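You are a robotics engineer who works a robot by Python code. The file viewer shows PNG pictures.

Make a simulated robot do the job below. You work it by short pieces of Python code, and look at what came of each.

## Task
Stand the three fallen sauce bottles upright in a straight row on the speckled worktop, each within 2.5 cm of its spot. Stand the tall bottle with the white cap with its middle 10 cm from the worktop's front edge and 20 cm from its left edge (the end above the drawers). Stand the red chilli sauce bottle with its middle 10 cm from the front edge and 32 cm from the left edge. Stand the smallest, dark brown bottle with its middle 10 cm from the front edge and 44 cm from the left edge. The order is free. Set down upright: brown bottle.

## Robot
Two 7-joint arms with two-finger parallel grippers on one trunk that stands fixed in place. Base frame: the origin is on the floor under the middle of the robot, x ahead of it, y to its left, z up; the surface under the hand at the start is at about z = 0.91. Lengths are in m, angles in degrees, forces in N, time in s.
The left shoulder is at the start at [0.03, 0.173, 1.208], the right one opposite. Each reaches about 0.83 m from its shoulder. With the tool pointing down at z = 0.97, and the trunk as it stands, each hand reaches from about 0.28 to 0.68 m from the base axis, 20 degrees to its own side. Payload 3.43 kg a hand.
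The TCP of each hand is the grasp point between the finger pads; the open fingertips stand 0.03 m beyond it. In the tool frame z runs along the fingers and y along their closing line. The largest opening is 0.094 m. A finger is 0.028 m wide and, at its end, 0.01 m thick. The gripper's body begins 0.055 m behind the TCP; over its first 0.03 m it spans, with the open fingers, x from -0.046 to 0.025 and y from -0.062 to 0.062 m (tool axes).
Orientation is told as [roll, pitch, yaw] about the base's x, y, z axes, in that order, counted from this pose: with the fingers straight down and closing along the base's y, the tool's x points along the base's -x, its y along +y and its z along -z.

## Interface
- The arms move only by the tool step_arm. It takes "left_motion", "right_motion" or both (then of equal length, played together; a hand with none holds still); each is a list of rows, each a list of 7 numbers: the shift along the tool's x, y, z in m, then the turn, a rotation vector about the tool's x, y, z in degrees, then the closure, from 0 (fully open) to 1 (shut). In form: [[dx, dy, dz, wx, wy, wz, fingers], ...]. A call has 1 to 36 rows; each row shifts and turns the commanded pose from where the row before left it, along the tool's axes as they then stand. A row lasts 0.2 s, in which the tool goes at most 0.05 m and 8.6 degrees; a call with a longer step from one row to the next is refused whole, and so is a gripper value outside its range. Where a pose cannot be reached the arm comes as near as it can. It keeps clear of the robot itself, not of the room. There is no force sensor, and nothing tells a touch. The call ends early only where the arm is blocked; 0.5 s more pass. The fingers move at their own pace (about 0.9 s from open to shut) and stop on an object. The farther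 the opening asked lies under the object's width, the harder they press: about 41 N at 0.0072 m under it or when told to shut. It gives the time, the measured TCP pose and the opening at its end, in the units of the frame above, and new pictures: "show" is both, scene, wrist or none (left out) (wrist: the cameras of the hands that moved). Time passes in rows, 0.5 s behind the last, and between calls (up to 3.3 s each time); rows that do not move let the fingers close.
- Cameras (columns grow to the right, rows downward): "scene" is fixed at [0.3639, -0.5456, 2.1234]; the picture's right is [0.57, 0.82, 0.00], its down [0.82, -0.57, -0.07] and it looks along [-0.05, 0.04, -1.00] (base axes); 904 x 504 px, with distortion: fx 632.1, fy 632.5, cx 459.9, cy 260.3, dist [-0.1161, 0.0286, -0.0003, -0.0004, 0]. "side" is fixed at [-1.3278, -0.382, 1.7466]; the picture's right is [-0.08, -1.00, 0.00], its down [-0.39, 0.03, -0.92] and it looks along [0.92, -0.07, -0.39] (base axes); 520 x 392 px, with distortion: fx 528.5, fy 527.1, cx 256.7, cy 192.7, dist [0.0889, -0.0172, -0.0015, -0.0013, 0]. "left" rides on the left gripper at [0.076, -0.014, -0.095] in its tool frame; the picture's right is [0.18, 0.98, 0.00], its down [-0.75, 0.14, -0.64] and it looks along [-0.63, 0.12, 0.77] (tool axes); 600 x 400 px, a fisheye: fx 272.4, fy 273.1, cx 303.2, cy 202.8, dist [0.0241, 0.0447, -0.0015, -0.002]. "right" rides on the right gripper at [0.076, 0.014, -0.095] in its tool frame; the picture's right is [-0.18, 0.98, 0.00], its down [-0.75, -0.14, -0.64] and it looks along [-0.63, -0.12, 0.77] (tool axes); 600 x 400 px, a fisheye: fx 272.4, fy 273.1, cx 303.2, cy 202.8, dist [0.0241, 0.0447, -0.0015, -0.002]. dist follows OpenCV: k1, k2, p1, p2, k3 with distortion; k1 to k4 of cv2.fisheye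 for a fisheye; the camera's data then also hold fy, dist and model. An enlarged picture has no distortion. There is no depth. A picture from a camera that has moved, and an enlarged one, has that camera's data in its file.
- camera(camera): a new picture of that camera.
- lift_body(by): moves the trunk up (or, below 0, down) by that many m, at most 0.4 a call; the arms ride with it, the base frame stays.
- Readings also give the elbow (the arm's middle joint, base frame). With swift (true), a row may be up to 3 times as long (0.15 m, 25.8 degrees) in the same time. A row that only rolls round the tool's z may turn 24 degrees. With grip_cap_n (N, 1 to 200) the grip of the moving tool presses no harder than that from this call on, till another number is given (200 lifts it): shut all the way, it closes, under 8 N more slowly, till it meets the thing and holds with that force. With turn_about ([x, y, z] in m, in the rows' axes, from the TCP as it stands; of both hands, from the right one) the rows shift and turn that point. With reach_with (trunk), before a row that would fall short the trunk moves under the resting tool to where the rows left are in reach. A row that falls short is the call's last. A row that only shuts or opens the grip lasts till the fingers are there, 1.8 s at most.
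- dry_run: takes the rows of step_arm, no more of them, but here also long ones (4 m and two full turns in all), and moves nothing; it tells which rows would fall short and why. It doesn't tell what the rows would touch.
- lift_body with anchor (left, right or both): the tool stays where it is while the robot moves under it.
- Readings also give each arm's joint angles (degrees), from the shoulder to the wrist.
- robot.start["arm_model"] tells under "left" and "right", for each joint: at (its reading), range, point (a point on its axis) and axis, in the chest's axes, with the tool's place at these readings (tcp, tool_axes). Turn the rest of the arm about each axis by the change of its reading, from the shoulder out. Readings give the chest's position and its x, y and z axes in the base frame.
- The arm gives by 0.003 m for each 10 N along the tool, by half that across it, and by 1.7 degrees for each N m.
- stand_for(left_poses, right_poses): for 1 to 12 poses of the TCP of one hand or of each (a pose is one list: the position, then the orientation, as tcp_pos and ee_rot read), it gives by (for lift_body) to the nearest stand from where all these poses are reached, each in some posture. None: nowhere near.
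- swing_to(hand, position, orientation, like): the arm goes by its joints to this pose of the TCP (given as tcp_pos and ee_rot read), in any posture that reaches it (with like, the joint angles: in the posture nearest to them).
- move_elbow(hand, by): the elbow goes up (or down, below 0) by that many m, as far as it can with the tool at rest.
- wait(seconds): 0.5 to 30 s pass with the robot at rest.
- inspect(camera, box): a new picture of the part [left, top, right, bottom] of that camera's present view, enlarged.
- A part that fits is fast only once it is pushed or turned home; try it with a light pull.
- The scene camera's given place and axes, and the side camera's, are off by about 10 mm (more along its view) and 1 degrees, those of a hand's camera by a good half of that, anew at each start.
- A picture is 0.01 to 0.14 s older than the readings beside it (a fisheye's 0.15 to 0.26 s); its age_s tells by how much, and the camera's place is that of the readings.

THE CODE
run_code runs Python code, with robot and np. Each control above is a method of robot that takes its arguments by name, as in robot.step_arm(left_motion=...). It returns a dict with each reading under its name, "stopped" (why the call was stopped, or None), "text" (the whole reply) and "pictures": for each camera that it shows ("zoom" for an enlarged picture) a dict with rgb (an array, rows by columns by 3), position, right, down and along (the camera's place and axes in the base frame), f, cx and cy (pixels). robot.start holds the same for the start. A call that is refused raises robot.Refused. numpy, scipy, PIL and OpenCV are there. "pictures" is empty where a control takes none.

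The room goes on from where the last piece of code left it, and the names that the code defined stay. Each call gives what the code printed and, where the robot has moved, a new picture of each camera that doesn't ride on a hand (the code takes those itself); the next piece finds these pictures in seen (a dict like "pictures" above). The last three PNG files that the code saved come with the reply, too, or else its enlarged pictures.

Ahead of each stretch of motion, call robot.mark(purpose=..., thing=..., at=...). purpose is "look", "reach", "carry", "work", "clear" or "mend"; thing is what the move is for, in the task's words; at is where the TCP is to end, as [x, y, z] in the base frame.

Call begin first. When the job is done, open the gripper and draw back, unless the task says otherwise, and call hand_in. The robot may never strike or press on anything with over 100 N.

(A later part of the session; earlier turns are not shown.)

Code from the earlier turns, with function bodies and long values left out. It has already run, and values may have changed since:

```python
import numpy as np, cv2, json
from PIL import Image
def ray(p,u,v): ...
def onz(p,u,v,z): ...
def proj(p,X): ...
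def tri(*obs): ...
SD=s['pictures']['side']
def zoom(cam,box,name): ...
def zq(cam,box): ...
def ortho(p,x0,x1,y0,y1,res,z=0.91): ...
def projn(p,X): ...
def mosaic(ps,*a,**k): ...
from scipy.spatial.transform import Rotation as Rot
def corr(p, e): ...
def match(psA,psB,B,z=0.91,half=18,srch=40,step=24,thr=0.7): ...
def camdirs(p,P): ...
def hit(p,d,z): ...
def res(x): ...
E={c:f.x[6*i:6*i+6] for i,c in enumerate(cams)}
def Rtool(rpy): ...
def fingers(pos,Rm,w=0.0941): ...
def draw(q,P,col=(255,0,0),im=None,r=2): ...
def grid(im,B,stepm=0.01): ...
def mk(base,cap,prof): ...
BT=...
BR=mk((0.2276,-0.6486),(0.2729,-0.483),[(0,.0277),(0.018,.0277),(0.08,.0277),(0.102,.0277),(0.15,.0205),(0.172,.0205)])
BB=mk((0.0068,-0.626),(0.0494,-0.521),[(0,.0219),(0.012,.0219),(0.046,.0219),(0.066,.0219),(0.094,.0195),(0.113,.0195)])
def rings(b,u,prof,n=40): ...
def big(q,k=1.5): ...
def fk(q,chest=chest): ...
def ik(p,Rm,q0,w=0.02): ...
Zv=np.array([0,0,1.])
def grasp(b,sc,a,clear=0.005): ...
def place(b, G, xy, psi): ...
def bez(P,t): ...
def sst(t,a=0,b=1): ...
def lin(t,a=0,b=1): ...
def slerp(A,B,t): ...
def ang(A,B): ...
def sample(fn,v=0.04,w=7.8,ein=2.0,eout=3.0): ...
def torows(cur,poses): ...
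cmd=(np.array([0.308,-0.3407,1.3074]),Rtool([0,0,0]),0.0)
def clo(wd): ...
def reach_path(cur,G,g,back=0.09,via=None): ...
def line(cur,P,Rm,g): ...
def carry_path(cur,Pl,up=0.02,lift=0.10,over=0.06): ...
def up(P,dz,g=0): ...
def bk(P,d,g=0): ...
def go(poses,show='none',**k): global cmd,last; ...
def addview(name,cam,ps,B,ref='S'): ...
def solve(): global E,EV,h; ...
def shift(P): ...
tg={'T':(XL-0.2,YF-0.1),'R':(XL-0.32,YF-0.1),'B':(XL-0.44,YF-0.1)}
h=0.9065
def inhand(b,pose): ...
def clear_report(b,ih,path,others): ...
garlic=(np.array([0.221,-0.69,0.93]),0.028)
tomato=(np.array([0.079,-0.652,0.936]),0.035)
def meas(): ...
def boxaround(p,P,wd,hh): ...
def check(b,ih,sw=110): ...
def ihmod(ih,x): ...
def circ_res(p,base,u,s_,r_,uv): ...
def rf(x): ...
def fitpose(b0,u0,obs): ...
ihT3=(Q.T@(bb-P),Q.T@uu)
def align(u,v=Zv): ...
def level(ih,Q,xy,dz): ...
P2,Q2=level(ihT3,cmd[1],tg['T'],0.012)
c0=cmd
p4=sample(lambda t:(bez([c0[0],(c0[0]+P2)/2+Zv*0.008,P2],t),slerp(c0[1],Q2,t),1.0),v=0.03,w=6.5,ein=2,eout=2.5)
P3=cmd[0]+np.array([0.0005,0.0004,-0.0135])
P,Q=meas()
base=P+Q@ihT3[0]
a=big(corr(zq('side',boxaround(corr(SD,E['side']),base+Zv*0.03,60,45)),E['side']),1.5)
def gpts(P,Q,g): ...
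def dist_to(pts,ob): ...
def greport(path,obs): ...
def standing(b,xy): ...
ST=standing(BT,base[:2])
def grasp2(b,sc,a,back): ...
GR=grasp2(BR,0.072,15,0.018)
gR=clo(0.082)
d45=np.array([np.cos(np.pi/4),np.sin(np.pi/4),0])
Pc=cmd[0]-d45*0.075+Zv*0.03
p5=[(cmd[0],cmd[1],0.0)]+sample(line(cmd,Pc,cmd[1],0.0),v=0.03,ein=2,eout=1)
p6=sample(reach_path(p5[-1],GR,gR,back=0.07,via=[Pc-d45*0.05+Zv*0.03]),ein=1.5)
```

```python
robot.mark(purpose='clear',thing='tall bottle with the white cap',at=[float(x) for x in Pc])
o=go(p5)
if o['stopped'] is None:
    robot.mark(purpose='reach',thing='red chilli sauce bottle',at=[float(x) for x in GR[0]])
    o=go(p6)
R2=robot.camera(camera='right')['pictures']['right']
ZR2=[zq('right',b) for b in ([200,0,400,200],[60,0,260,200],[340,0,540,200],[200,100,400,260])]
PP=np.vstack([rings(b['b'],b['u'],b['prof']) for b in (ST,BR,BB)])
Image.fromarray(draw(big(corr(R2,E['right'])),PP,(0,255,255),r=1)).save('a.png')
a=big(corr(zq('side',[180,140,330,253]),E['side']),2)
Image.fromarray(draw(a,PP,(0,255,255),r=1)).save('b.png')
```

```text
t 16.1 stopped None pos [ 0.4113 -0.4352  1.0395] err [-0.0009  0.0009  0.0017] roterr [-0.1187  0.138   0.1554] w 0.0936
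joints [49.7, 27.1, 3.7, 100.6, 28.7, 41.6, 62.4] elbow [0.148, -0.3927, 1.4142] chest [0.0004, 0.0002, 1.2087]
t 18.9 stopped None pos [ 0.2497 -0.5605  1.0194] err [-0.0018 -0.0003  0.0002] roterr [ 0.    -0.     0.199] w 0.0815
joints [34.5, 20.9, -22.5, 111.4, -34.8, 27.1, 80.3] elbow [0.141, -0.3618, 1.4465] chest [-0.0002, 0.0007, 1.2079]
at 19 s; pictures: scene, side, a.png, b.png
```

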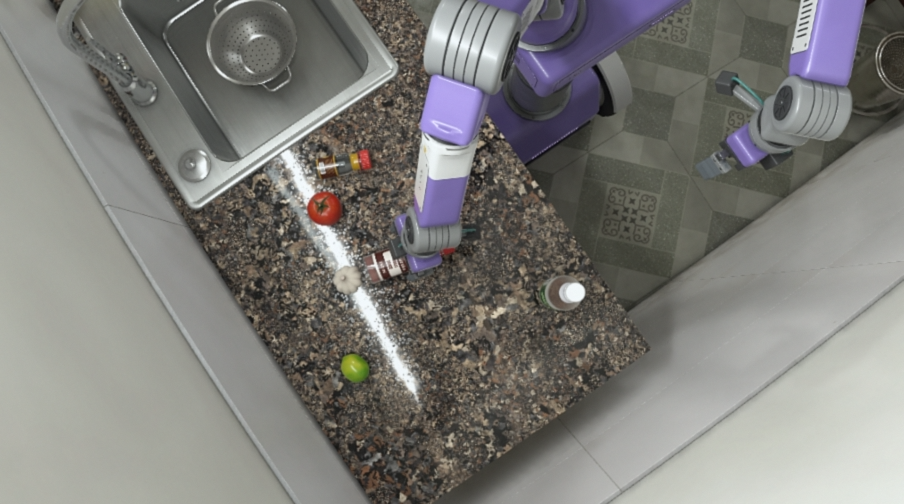

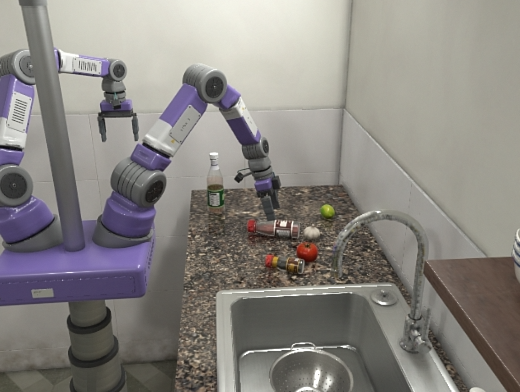

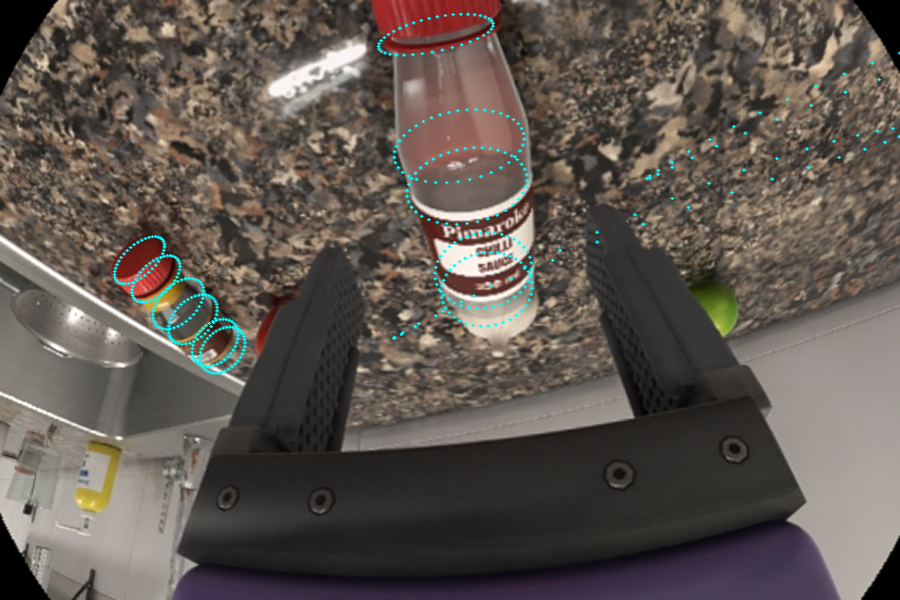

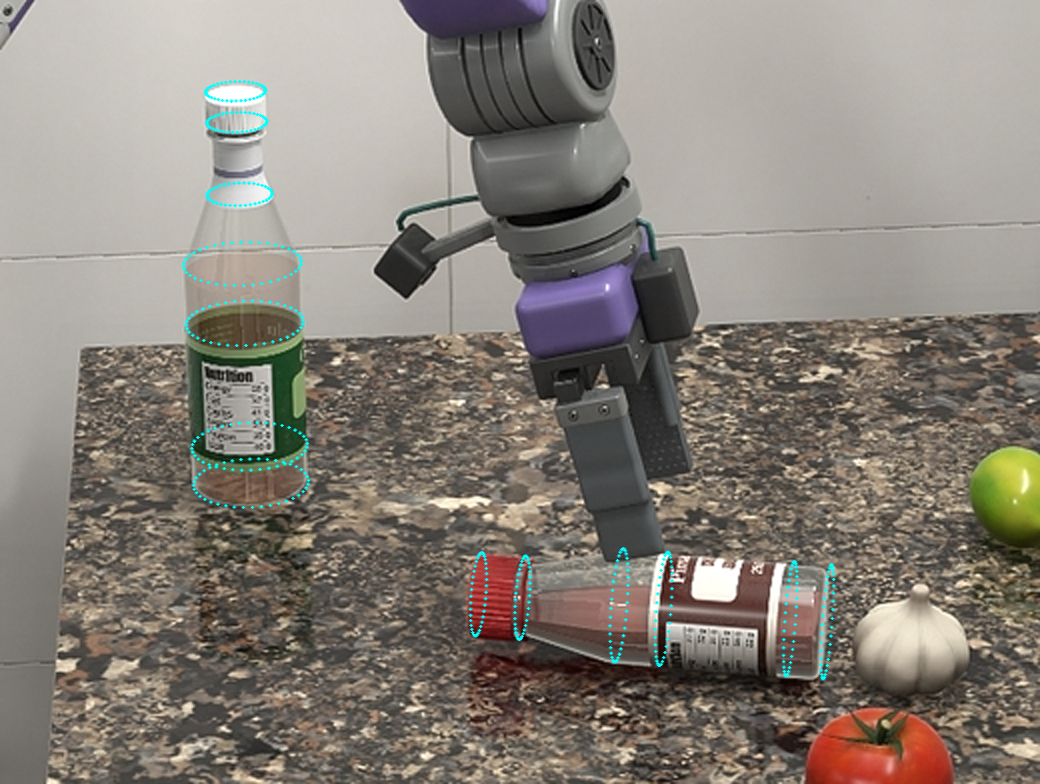

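```python
GR=grasp2(BR,0.068,15,0.018)
p7=sample(line(cmd,GR[0]+[0.001,0,0],GR[1],gR),v=0.028)
p7=p7+[(p7[-1][0],p7[-1][1],1.0)]
robot.mark(purpose='reach',thing='red chilli sauce bottle',at=[float(x) for x in GR[0]])
o=go(p7)
ihR=inhand(BR,meas());print(ihR)
ck=check(BR,ihR,87)
```

```text
t 21.7 stopped None pos [ 0.2465 -0.5794  0.9523] err [-0.0002  0.0021  0.0007] roterr [ 0.0965 -0.0262  0.199 ] w 0.0518
joints [39.8, 32.0, -22.2, 106.6, -32.9, 19.1, 78.7] elbow [0.1729, -0.3885, 1.4023] chest [-0.0004, 0.0009, 1.2079]
(array([-0.0677, -0.0005,  0.0368]), array([ 0.9664,  0.0035, -0.2571]))
base [ 0.2265 -0.6516  0.9342] axis [0.2639 0.9646 0.    ]
at 22 s; pictures: scene, side, a.png, b.png, c.png
```

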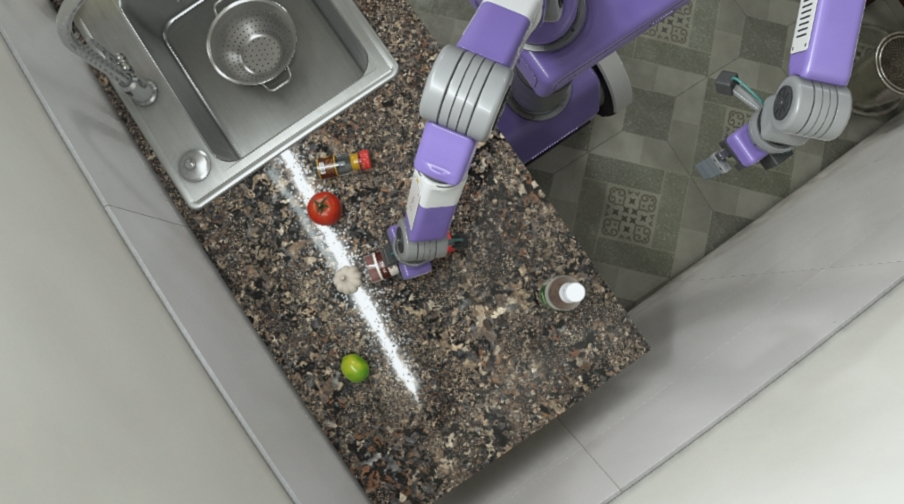

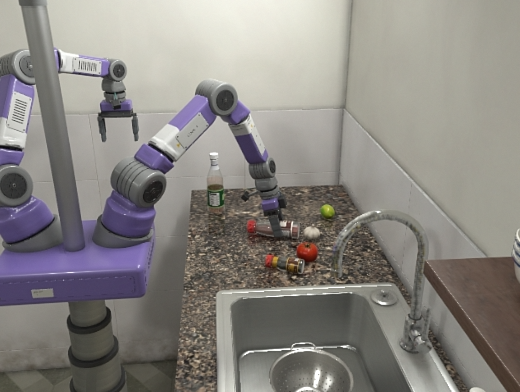

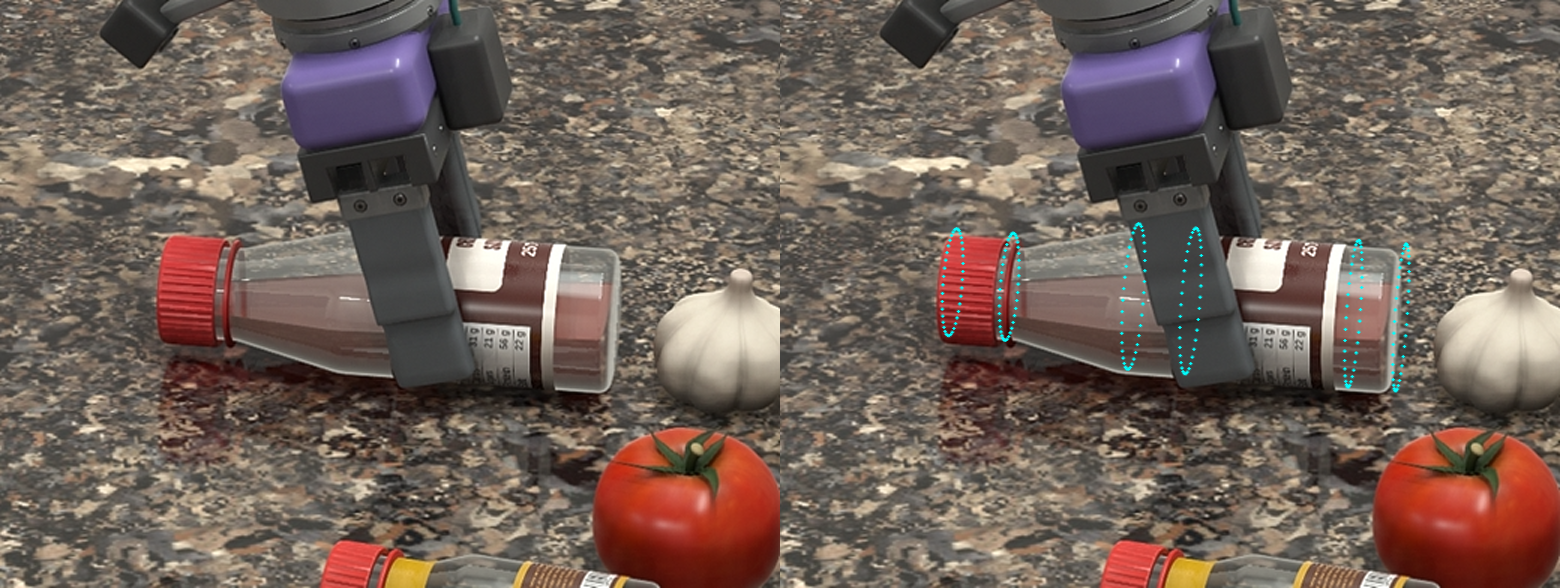

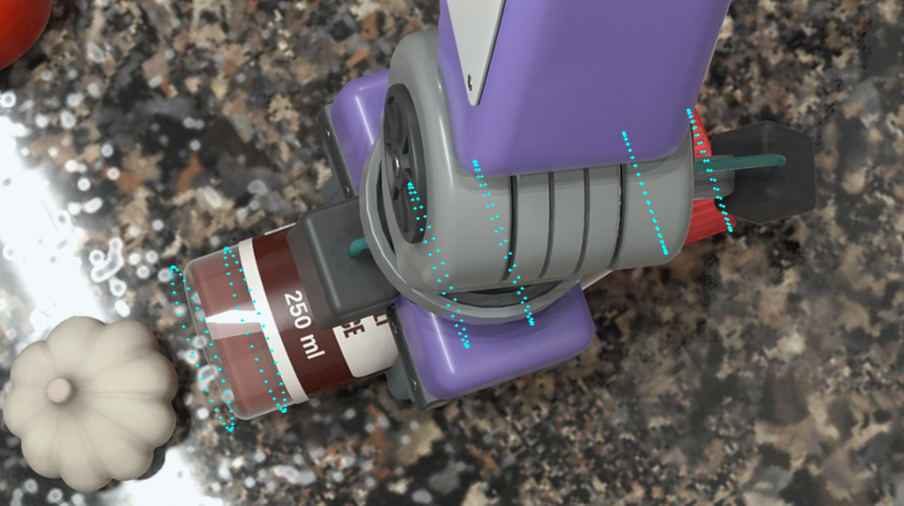

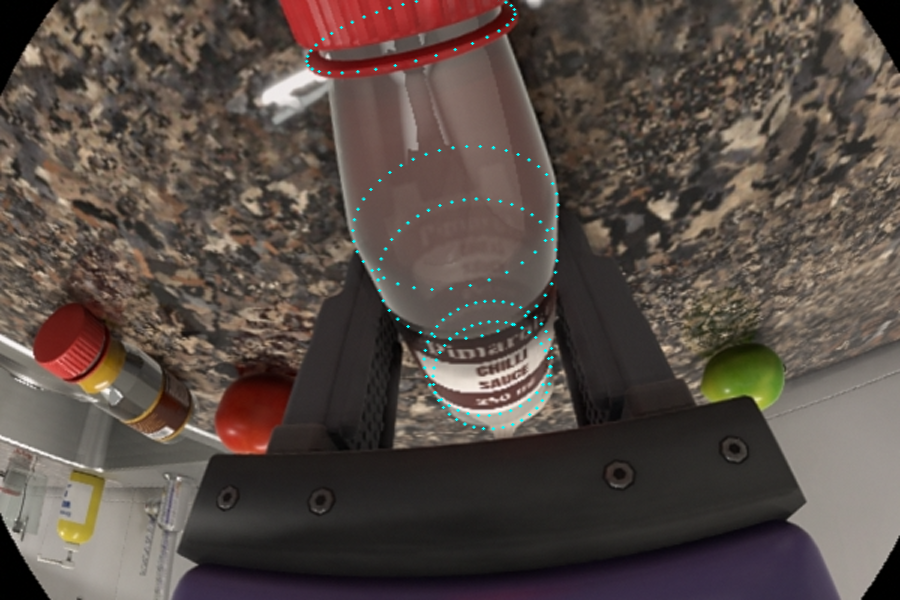

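```python
BR2=dict(BR);BR2['b']=BR['b']+BR['u']*0.003;BR2['u']=BR['u']+np.array([0,0,-0.015]);BR2['u']/=np.linalg.norm(BR2['u'])
ihR=inhand(BR2,meas())
PR=place(BR,GR,tg['R'],45);PR=level(ihR,PR[1],tg['R'],0.0);print(PR[0])
p8=sample(carry_path(cmd,PR,up=0.015,lift=0.13,over=0.05),v=0.035,w=7.5,ein=3,eout=3)
clear_report(BR,ihR,p8,[ST,garlic,tomato])
greport(p8[::2]+p8[-1:],[ST,BB,garlic,tomato])
print(robot.dry_run(right_motion=torows(cmd,p8))['text'])
```

```text
[ 0.3376 -0.3907  0.9781]
0 [ 0.2467 -0.5814  0.9571] low 0.003 [0.181 0.015 0.087]
1 [ 0.2476 -0.5795  0.9733] low 0.020 [0.179 0.013 0.089]
2 [ 0.2517 -0.571   0.9973] low 0.041 [0.17  0.028 0.098]
3 [ 0.2581 -0.5575  1.015 ] low 0.052 [0.155 0.051 0.111]
4 [ 0.2646 -0.5439  1.0253] low 0.055 [0.141 0.072 0.124]
5 [ 0.271  -0.5305  1.0319] low 0.055 [0.128 0.094 0.138]
6 [ 0.2773 -0.5172  1.0361] low 0.054 [0.117 0.111 0.152]
7 [ 0.2836 -0.504   1.0386] low 0.053 [0.108 0.124 0.167]
8 [ 0.2899 -0.4908  1.0397] low 0.051 [0.099 0.138 0.183]
9 [ 0.2962 -0.4776  1.0397] low 0.049 [0.092 0.154 0.199]
10 [ 0.3025 -0.4644  1.0385] low 0.047 [0.086 0.171 0.216]
11 [ 0.3088 -0.4511  1.0362] low 0.045 [0.082 0.19  0.234]
12 [ 0.3152 -0.4378  1.0327] low 0.043 [0.078 0.21  0.254]
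13 [ 0.3216 -0.4243  1.0277] low 0.040 [0.075 0.231 0.274]
14 [ 0.3282 -0.4105  1.0204] low 0.037 [0.071 0.253 0.295]
15 [ 0.3339 -0.3984  1.0105] low 0.030 [0.066 0.272 0.314]
16 [ 0.3372 -0.3915  0.9985] low 0.020 [0.062 0.282 0.324]
17 [ 0.3376 -0.3907  0.9931] low 0.015 [0.062 0.283 0.324]
0 [ 0.2467 -0.5814  0.9571] g 1.00 low 0.018 [0.151 0.15  0.062 0.119]
1 [ 0.2517 -0.571   0.9973] g 1.00 low 0.058 [0.153 0.175 0.083 0.139]
2 [ 0.2646 -0.5439  1.0253] g 1.00 low 0.088 [0.153 0.191 0.125 0.173]
3 [ 0.2773 -0.5172  1.0361] g 1.00 low 0.096 [0.15  0.196 0.162 0.191]
4 [ 0.2899 -0.4908  1.0397] g 1.00 low 0.099 [0.153 0.199 0.174 0.197]
5 [ 0.3025 -0.4644  1.0385] g 1.00 low 0.099 [0.128 0.203 0.172 0.196]
6 [ 0.3152 -0.4378  1.0327] g 1.00 low 0.097 [0.104 0.196 0.166 0.169]
7 [ 0.3282 -0.4105  1.0204] g 1.00 low 0.089 [0.084 0.148 0.132 0.136]
8 [ 0.3372 -0.3915  0.9985] g 1.00 low 0.061 [0.073 0.121 0.117 0.107]
9 [ 0.3376 -0.3907  0.9931] g 1.00 low 0.056 [0.073 0.118 0.115 0.105]
every row is in reach
at 22 s; pictures: scene, side
```

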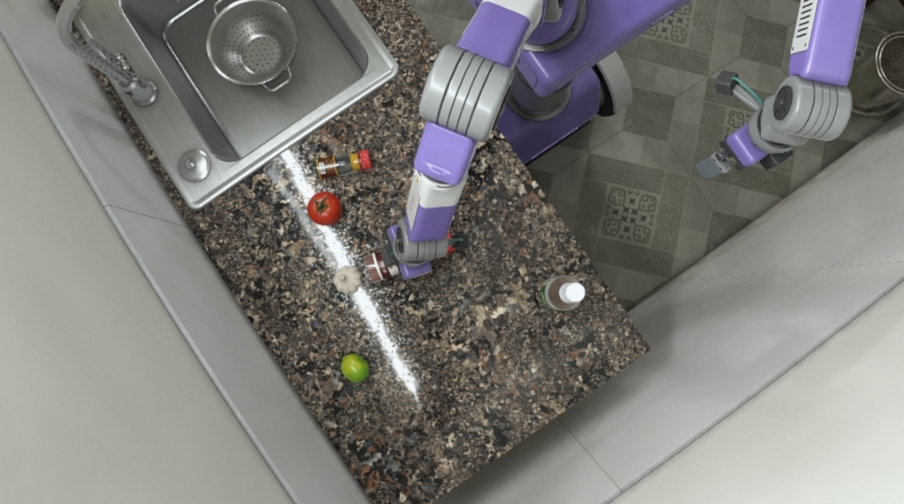

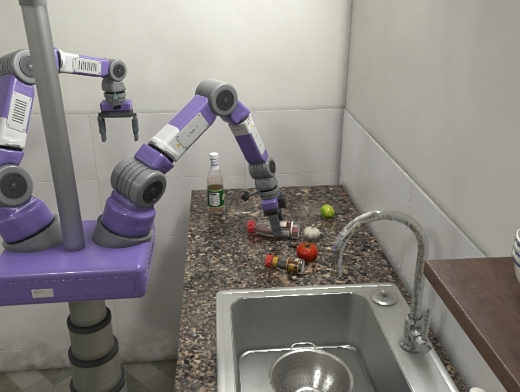

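```python
robot.mark(purpose='carry',thing='red chilli sauce bottle',at=[float(x) for x in PR[0]])
o=go(p8)
ck=check(BR,ihR,87)
```

```text
t 25.7 stopped None pos [ 0.3376 -0.3913  0.9931] err [ 0.     -0.0006 -0.    ] roterr [-0.021   0.0614 -0.1774] w 0.0518
joints [82.5, 45.5, 20.2, 106.8, 52.0, 63.7, 20.5] elbow [0.0756, -0.477, 1.3119] chest [-0.0002, 0.0007, 1.2074]
base [ 0.351  -0.3776  0.9215] axis [0.0011 0.0004 1.    ]
at 26 s; pictures: scene, side, a.png, b.png, c.png
```

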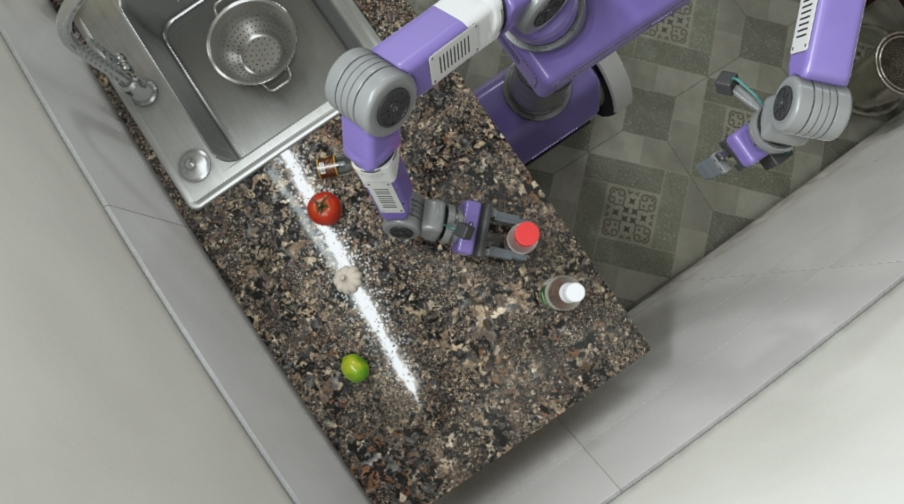

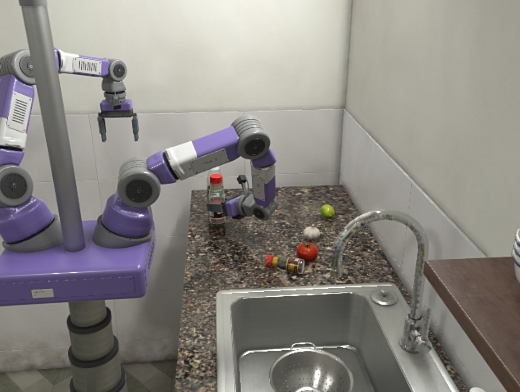

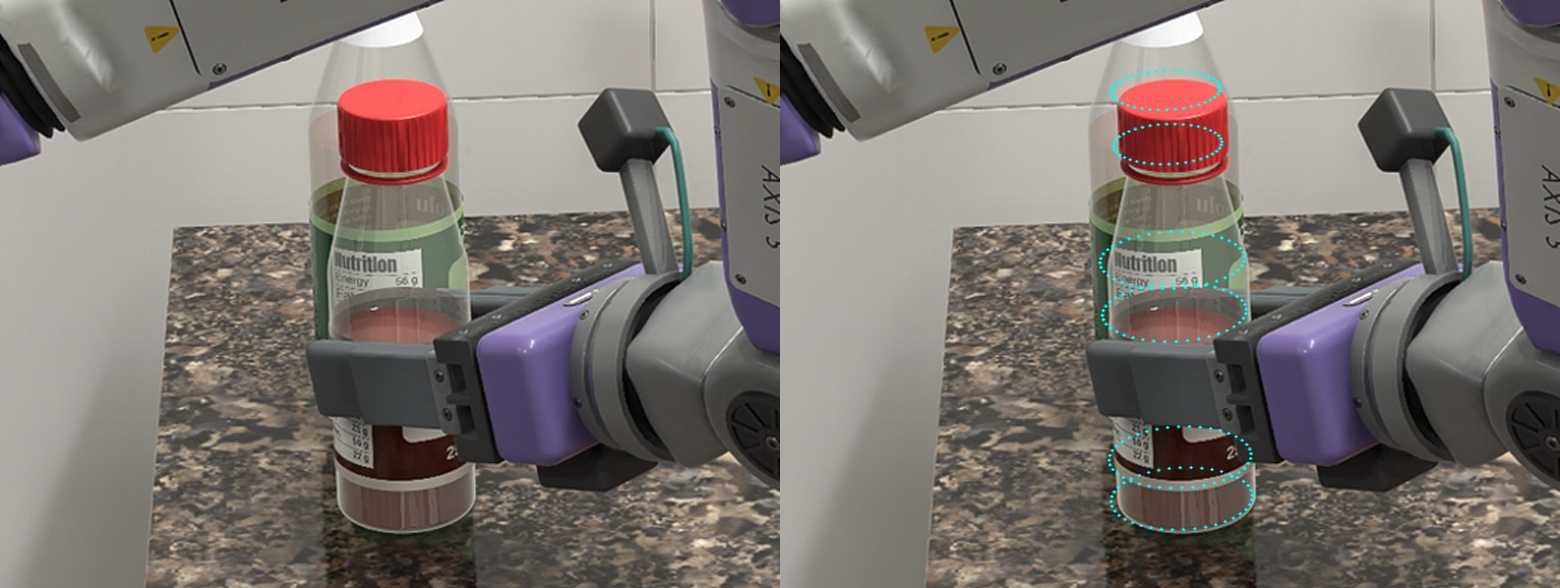

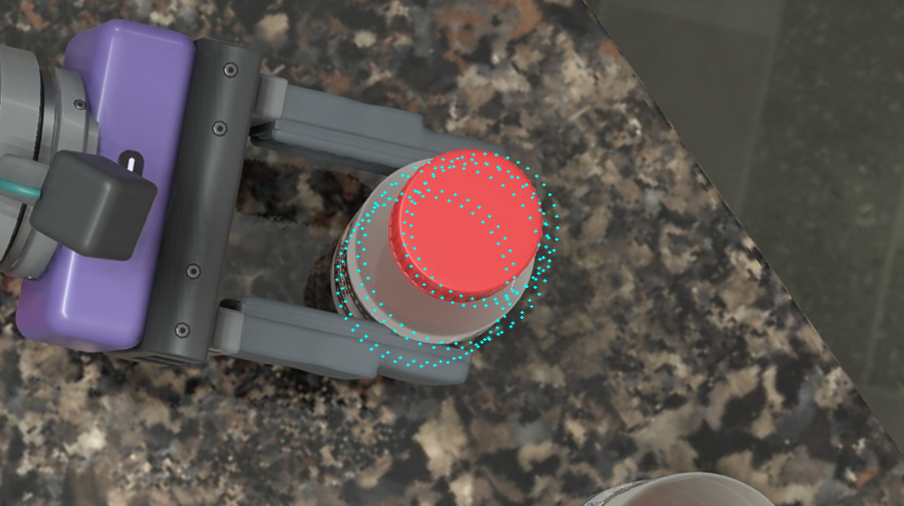

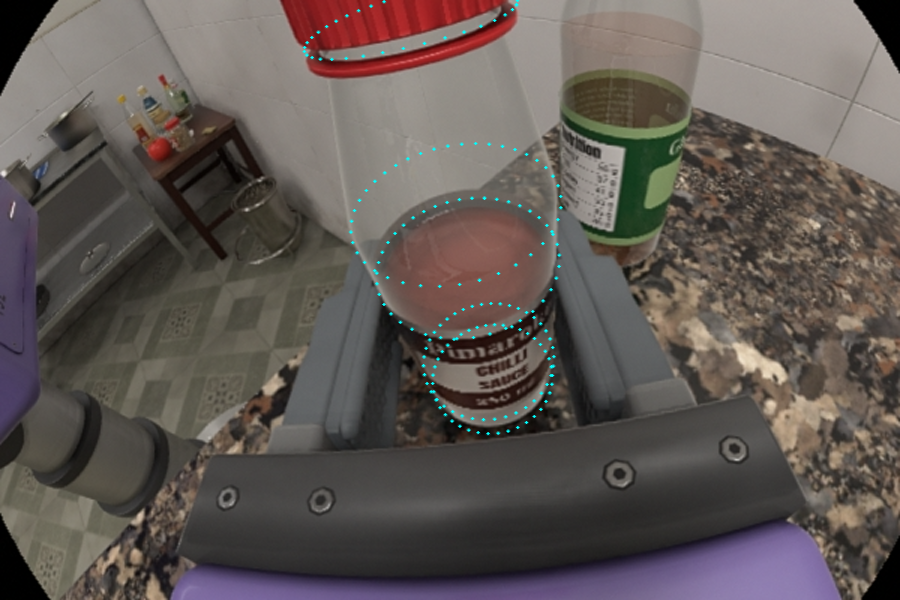

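```python
P3=cmd[0]+np.array([0.002,0.002,-0.0148])
robot.mark(purpose='carry',thing='red chilli sauce bottle',at=[float(x) for x in P3])
o=go(sample(line(cmd,P3,cmd[1],1.0),v=0.007,ein=1,eout=2))
P,Q=meas();base=P+Q@ihR[0];print(base,Q@ihR[1])
a=big(corr(zq('side',boxaround(corr(SD,E['side']),base+Zv*0.02,60,45)),E['side']),1.5)
Image.fromarray(np.hstack([a['rgb'],draw(a,rings(np.array([*(base[:2]-0.002),h]),Zv,[(0,0.025)]),(0,255,255),r=1)])).save('a.png')
SR=standing(BR,base[:2]-0.002)
GB=grasp2(BB,0.047,18,0.019);gB=clo(0.064)
Pc=cmd[0]-d45*0.06+Zv*0.025
p5=[(cmd[0],cmd[1],clo(0.085))]+sample(line(cmd,Pc,cmd[1],clo(0.085)),v=0.03,ein=2,eout=1)
p6=sample(reach_path(p5[-1],GB,gB,back=0.06,via=[Pc-d45*0.05+Zv*0.05]),ein=1.5)
p7=sample(line(p6[-1],*GB,gB),v=0.025)
greport(p5+p6+p7,[ST,SR,BB,garlic,tomato])
print(robot.dry_run(right_motion=torows(cmd,p5+p6+p7))['text'])
```

```text
t 26.7 stopped None pos [ 0.3388 -0.3889  0.9807] err [-0.0008 -0.0002  0.0024] roterr [-0.0381  0.044  -0.0744] w 0.0518
joints [82.1, 47.6, 19.8, 105.7, 51.9, 63.0, 19.6] elbow [0.0793, -0.4816, 1.3003] chest [-0.0004, 0.0008, 1.2074]
[ 0.3522 -0.3752  0.9091] [0.0008 0.0007 1.    ]
0 [ 0.3396 -0.3887  0.9783] g 0.10 low 0.041 [0.046 0.014 0.111 0.11  0.1  ]
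1 [ 0.3354 -0.393   0.9808] g 0.10 low 0.043 [0.051 0.014 0.11  0.107 0.096]
2 [ 0.3226 -0.4057  0.9883] g 0.10 low 0.051 [0.068 0.015 0.102 0.101 0.085]
3 [ 0.3057 -0.4227  0.9983] g 0.10 low 0.061 [0.091 0.024 0.096 0.097 0.075]
4 [ 0.2972 -0.4311  1.0033] g 0.10 low 0.066 [0.103 0.032 0.095 0.098 0.072]
5 [ 0.2943 -0.4338  1.0069] g 0.10 low 0.073 [0.106 0.036 0.103 0.104 0.082]
6 [ 0.2832 -0.4417  1.0164] g 0.10 low 0.084 [0.118 0.044 0.126 0.126 0.098]
7 [ 0.2667 -0.4511  1.0256] g 0.10 low 0.089 [0.136 0.057 0.144 0.145 0.121]
8 [ 0.2468 -0.4611  1.0335] g 0.10 low 0.094 [0.157 0.074 0.147 0.155 0.145]
9 [ 0.2245 -0.4714  1.0401] g 0.10 low 0.099 [0.182 0.095 0.146 0.162 0.149]
10 [ 0.2005 -0.482   1.0453] g 0.10 low 0.102 [0.208 0.118 0.142 0.168 0.147]
11 [ 0.1757 -0.4926  1.0489] g 0.10 low 0.105 [0.235 0.143 0.124 0.165 0.149]
12 [ 0.1506 -0.5031  1.0509] g 0.12 low 0.107 [0.264 0.168 0.101 0.157 0.151]
13 [ 0.1258 -0.5135  1.0511] g 0.16 low 0.108 [0.293 0.195 0.081 0.153 0.129]
14 [ 0.102  -0.5237  1.0492] g 0.21 low 0.107 [0.307 0.203 0.068 0.153 0.108]
15 [ 0.0801 -0.5334  1.0452] g 0.25 low 0.105 [0.321 0.21  0.064 0.157 0.09 ]
16 [ 0.0609 -0.5425  1.0386] g 0.29 low 0.100 [0.332 0.218 0.059 0.161 0.074]
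17 [ 0.0455 -0.5507  1.0293] g 0.32 low 0.090 [0.337 0.224 0.052 0.164 0.06 ]
18 [ 0.0364 -0.5566  1.0192] g 0.32 low 0.080 [0.34  0.226 0.044 0.165 0.049]
19 [ 0.032  -0.5607  1.0095] g 0.32 low 0.070 [0.341 0.228 0.037 0.164 0.04 ]
20 [ 0.0308 -0.5627  1.0035] g 0.32 low 0.064 [0.341 0.229 0.032 0.162 0.035]
21 [ 0.0301 -0.5644  0.9978] g 0.32 low 0.058 [0.341 0.23  0.027 0.161 0.031]
22 [ 0.028  -0.5696  0.9807] g 0.32 low 0.041 [0.342 0.232 0.016 0.157 0.019]
23 [ 0.0256 -0.5753  0.9617] g 0.32 low 0.022 [0.344 0.233 0.01  0.154 0.011]
24 [ 0.0243 -0.5787  0.9503] g 0.32 low 0.011 [0.346 0.234 0.01  0.152 0.01 ]
25 [ 0.0238 -0.5799  0.9465] g 0.32 low 0.007 [0.347 0.235 0.01  0.151 0.01 ]
every row is in reach
at 27 s; pictures: scene, side, a.png
```

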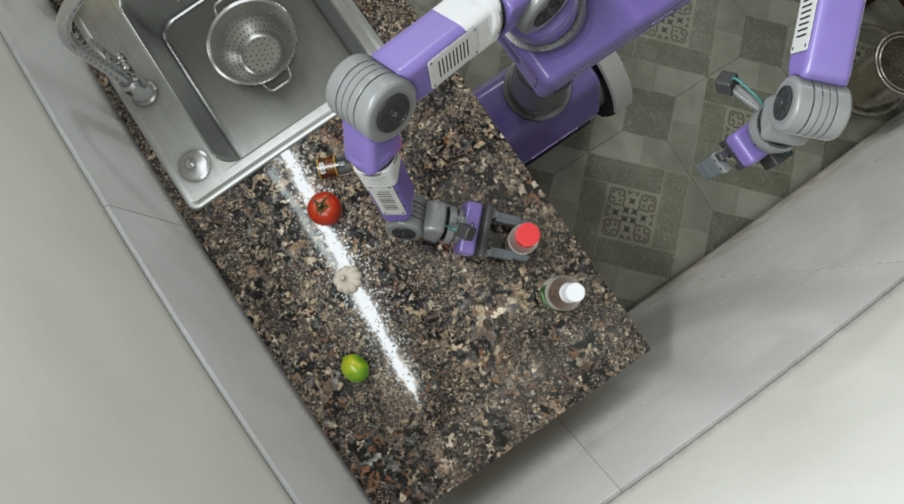

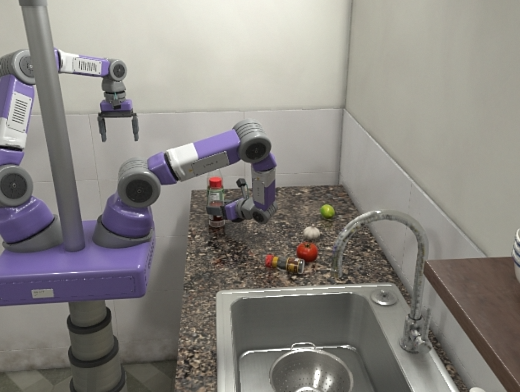

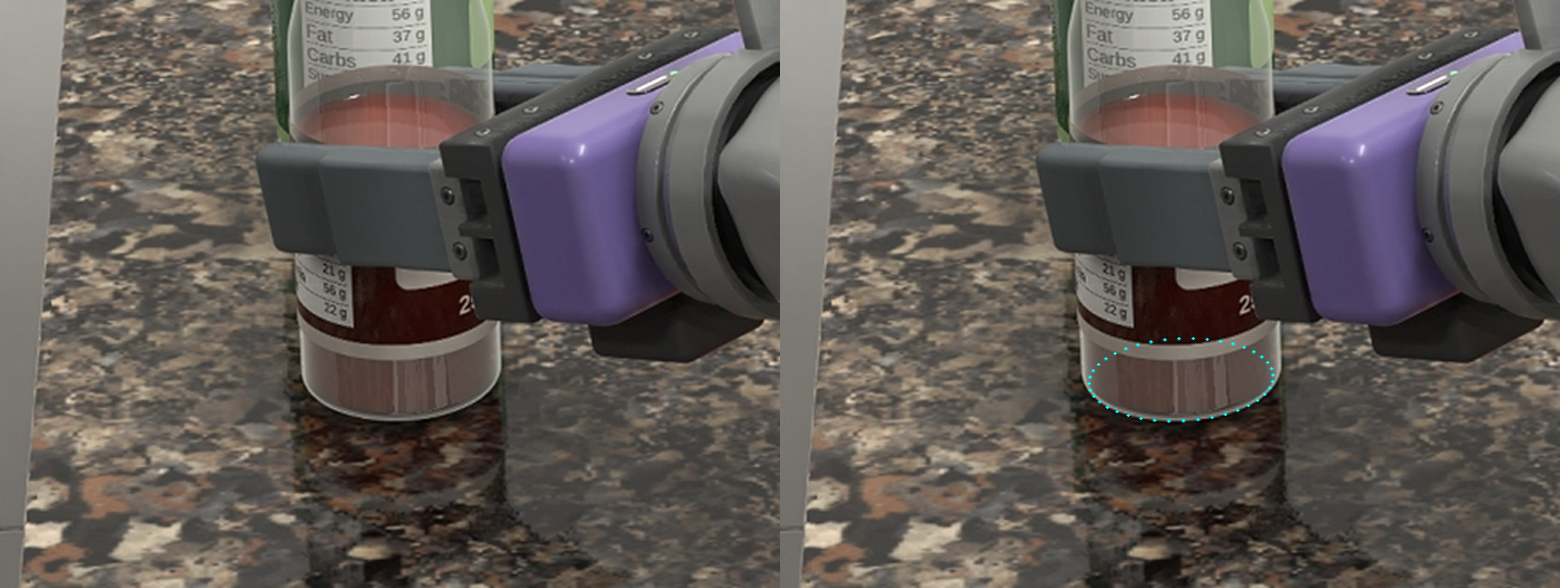

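```python
robot.mark(purpose='clear',thing='red chilli sauce bottle',at=[float(x) for x in Pc])
o=go(p5)
if o['stopped'] is None:
    robot.mark(purpose='reach',thing='smallest, dark brown bottle',at=[float(x) for x in GB[0]])
    o=go(p6)
R3=robot.camera(camera='right')['pictures']['right']
FG=fingers(*GB,0.064)
PP=np.vstack([rings(b['b'],b['u'],b['prof']) for b in (BB,)])
Image.fromarray(draw(big(corr(R3,E['right'])),FG,(255,0,0),draw(big(corr(R3,E['right'])),PP,(0,255,255),r=1))).save('a.png')
a=big(corr(zq('side',[240,215,340,290]),E['side']),2)
Image.fromarray(draw(a,np.vstack([PP,fingers(*meas(),o['right_width'])]),(0,255,255),r=1)).save('b.png')
```

```text
t 28.5 stopped None pos [ 0.296  -0.4309  1.003 ] err [-0.0012  0.0002 -0.0003] roterr [-0.0757  0.1487  0.1195] w 0.0848
joints [87.5, 44.1, 18.6, 102.0, 46.7, 71.5, 23.5] elbow [0.0533, -0.48, 1.32] chest [-0.0002, 0.0008, 1.208]
t 32.4 stopped None pos [ 0.0298 -0.5648  1.0052] err [-0.001  -0.0021  0.0017] roterr [-0.0709 -0.1765  0.4449] w 0.0638
joints [61.6, 12.1, -26.7, 128.8, -41.1, 5.3, 66.8] elbow [0.0633, -0.3655, 1.4677] chest [-0.0002, 0.0006, 1.208]
at 32 s; pictures: scene, side, a.png, b.png
```

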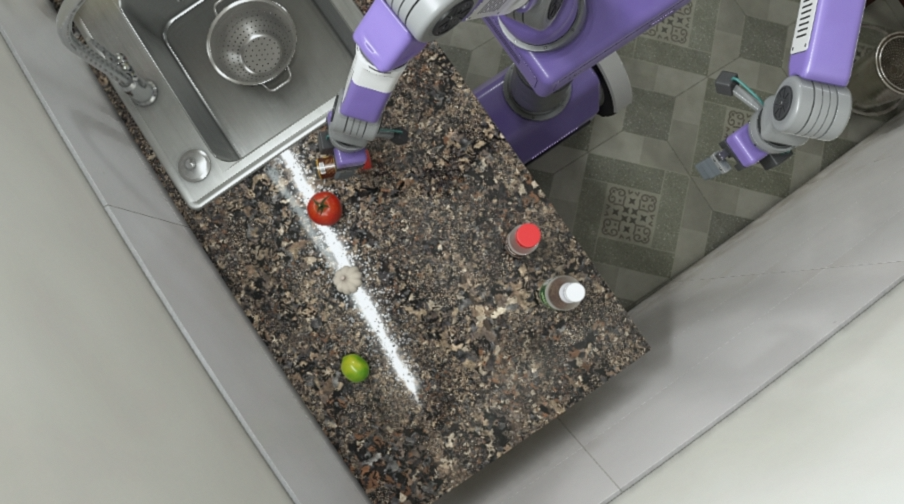

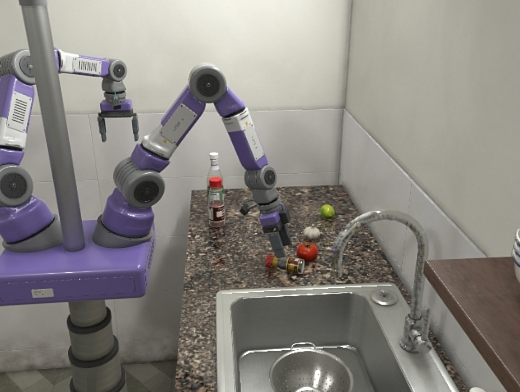

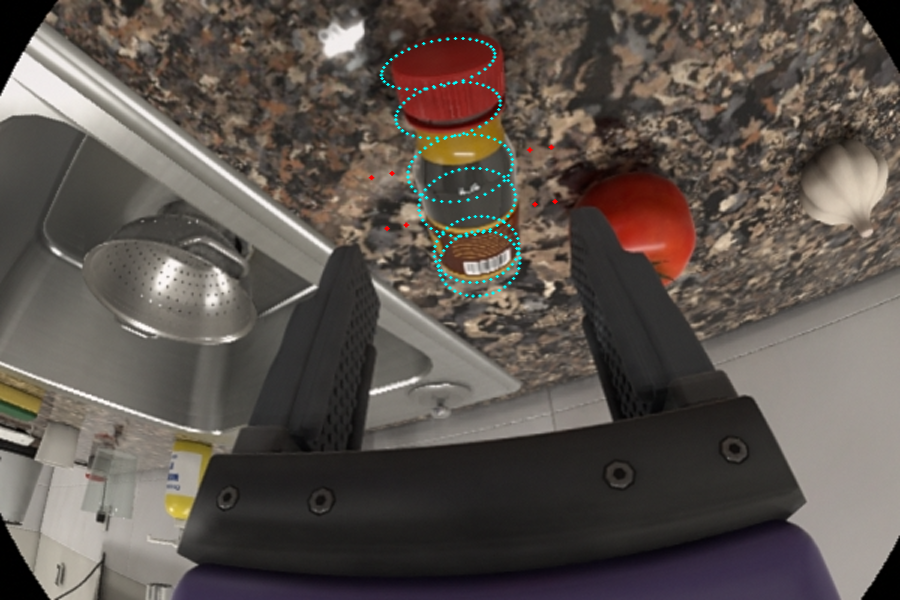

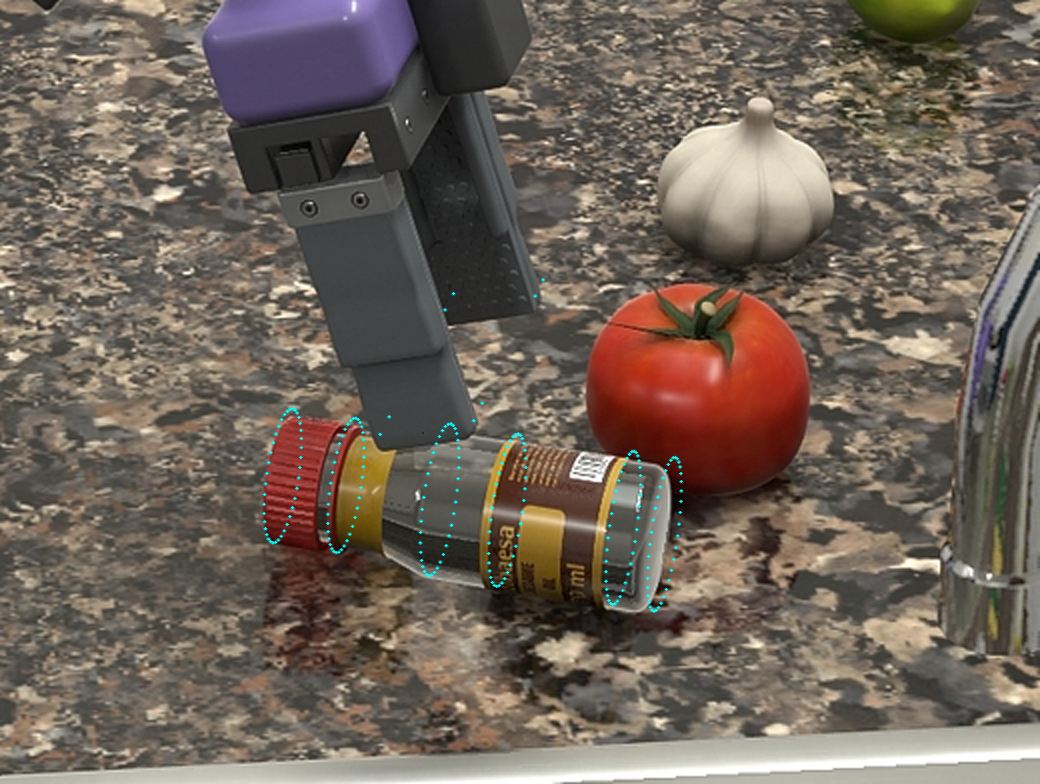

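```python
BB['b']=BB['b']+BB['u']*0.0015
GB=grasp2(BB,0.045,18,0.019)
p7=sample(line(cmd,GB[0]+[0.001,0,0],GB[1],gB),v=0.022)
p7=p7+[(p7[-1][0],p7[-1][1],1.0)]
robot.mark(purpose='reach',thing='smallest, dark brown bottle',at=[float(x) for x in GB[0]])
o=go(p7)
ihB=inhand(BB,GB);print(ihB,inhand(BB,meas()))
ck=check(BB,ihB,87)
PB=place(BB,GB,tg['B'],42);print(PB[0])
p8=sample(carry_path(cmd,PB,up=0.015,lift=0.12,over=0.05),v=0.035,w=7.5,ein=3,eout=3)
clear_report(BB,ihB,p8,[SR,tomato])
greport(p8+[(*PB,clo(0.07))],[SR,garlic,tomato])
print(robot.dry_run(right_motion=torows(cmd,p8))['text'])
```

```text
t 35.1 stopped None pos [ 0.0236 -0.5807  0.946 ] err [-0.001  -0.0004 -0.0005] roterr [0.     0.     0.1831] w 0.0404
joints [63.3, 24.7, -28.0, 123.9, -39.1, -3.2, 67.5] elbow [0.0894, -0.4126, 1.4196] chest [-0.0003, 0.0007, 1.208]
(array([-0.0428, -0.    ,  0.0329]), array([ 0.9511, -0.    , -0.309 ])) (array([-0.0426, -0.0003,  0.0324]), array([ 0.9511,  0.0032, -0.309 ]))
base [ 0.0046 -0.6279  0.9279] axis [ 0.373   0.9278 -0.    ]
[ 0.2176 -0.3891  0.9574]
0 [ 0.0247 -0.5802  0.9519] low 0.006 [0.295 0.021]
1 [ 0.027 -0.578  0.968] low 0.021 [0.292 0.02 ]
2 [ 0.0362 -0.5688  0.9898] low 0.040 [0.278 0.023]
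3 [ 0.0499 -0.5553  1.0046] low 0.050 [0.258 0.029]
4 [ 0.0635 -0.5418  1.0132] low 0.054 [0.238 0.041]
5 [ 0.0771 -0.5283  1.0184] low 0.055 [0.219 0.055]
6 [ 0.0905 -0.515   1.0215] low 0.055 [0.201 0.071]
7 [ 0.1039 -0.5018  1.023 ] low 0.054 [0.184 0.087]
8 [ 0.1173 -0.4885  1.0233] low 0.053 [0.168 0.104]
9 [ 0.1306 -0.4753  1.0225] low 0.051 [0.153 0.121]
10 [ 0.144  -0.4621  1.0205] low 0.050 [0.138 0.139]
11 [ 0.1574 -0.4488  1.0176] low 0.048 [0.124 0.159]
12 [ 0.1708 -0.4354  1.0134] low 0.045 [0.112 0.18 ]
13 [ 0.1844 -0.4219  1.0078] low 0.042 [0.099 0.203]
14 [ 0.1983 -0.4082  0.9999] low 0.038 [0.088 0.225]
15 [ 0.2102 -0.3963  0.9894] low 0.031 [0.077 0.246]
16 [ 0.2168 -0.3898  0.9777] low 0.020 [0.07  0.256]
17 [ 0.2176 -0.3891  0.9724] low 0.015 [0.07  0.257]
0 [ 0.0247 -0.5802  0.9519] g 1.00 low 0.013 [0.234 0.154 0.037]
1 [ 0.027 -0.578  0.968] g 1.00 low 0.029 [0.234 0.161 0.037]
2 [ 0.0362 -0.5688  0.9898] g 1.00 low 0.051 [0.229 0.171 0.043]
3 [ 0.0499 -0.5553  1.0046] g 1.00 low 0.066 [0.221 0.178 0.055]
4 [ 0.0635 -0.5418  1.0132] g 1.00 low 0.076 [0.211 0.18  0.069]
5 [ 0.0771 -0.5283  1.0184] g 1.00 low 0.080 [0.205 0.181 0.085]
6 [ 0.0905 -0.515   1.0215] g 1.00 low 0.082 [0.2   0.182 0.102]
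7 [ 0.1039 -0.5018  1.023 ] g 1.00 low 0.083 [0.197 0.181 0.119]
8 [ 0.1173 -0.4885  1.0233] g 1.00 low 0.083 [0.194 0.179 0.13 ]
9 [ 0.1306 -0.4753  1.0225] g 1.00 low 0.082 [0.183 0.177 0.127]
10 [ 0.144  -0.4621  1.0205] g 1.00 low 0.081 [0.164 0.176 0.126]
11 [ 0.1574 -0.4488  1.0176] g 1.00 low 0.079 [0.146 0.175 0.126]
12 [ 0.1708 -0.4354  1.0134] g 1.00 low 0.077 [0.128 0.175 0.124]
13 [ 0.1844 -0.4219  1.0078] g 1.00 low 0.073 [0.111 0.174 0.118]
14 [ 0.1983 -0.4082  0.9999] g 1.00 low 0.068 [0.094 0.169 0.097]
15 [ 0.2102 -0.3963  0.9894] g 1.00 low 0.059 [0.081 0.167 0.084]
16 [ 0.2168 -0.3898  0.9777] g 1.00 low 0.046 [0.075 0.165 0.078]
17 [ 0.2176 -0.3891  0.9724] g 1.00 low 0.041 [0.074 0.162 0.076]
18 [ 0.2176 -0.3891  0.9574] g 0.26 low 0.026 [0.054 0.157 0.071]
every row is in reach
at 35 s; pictures: scene, side, a.png, b.png, c.png
```

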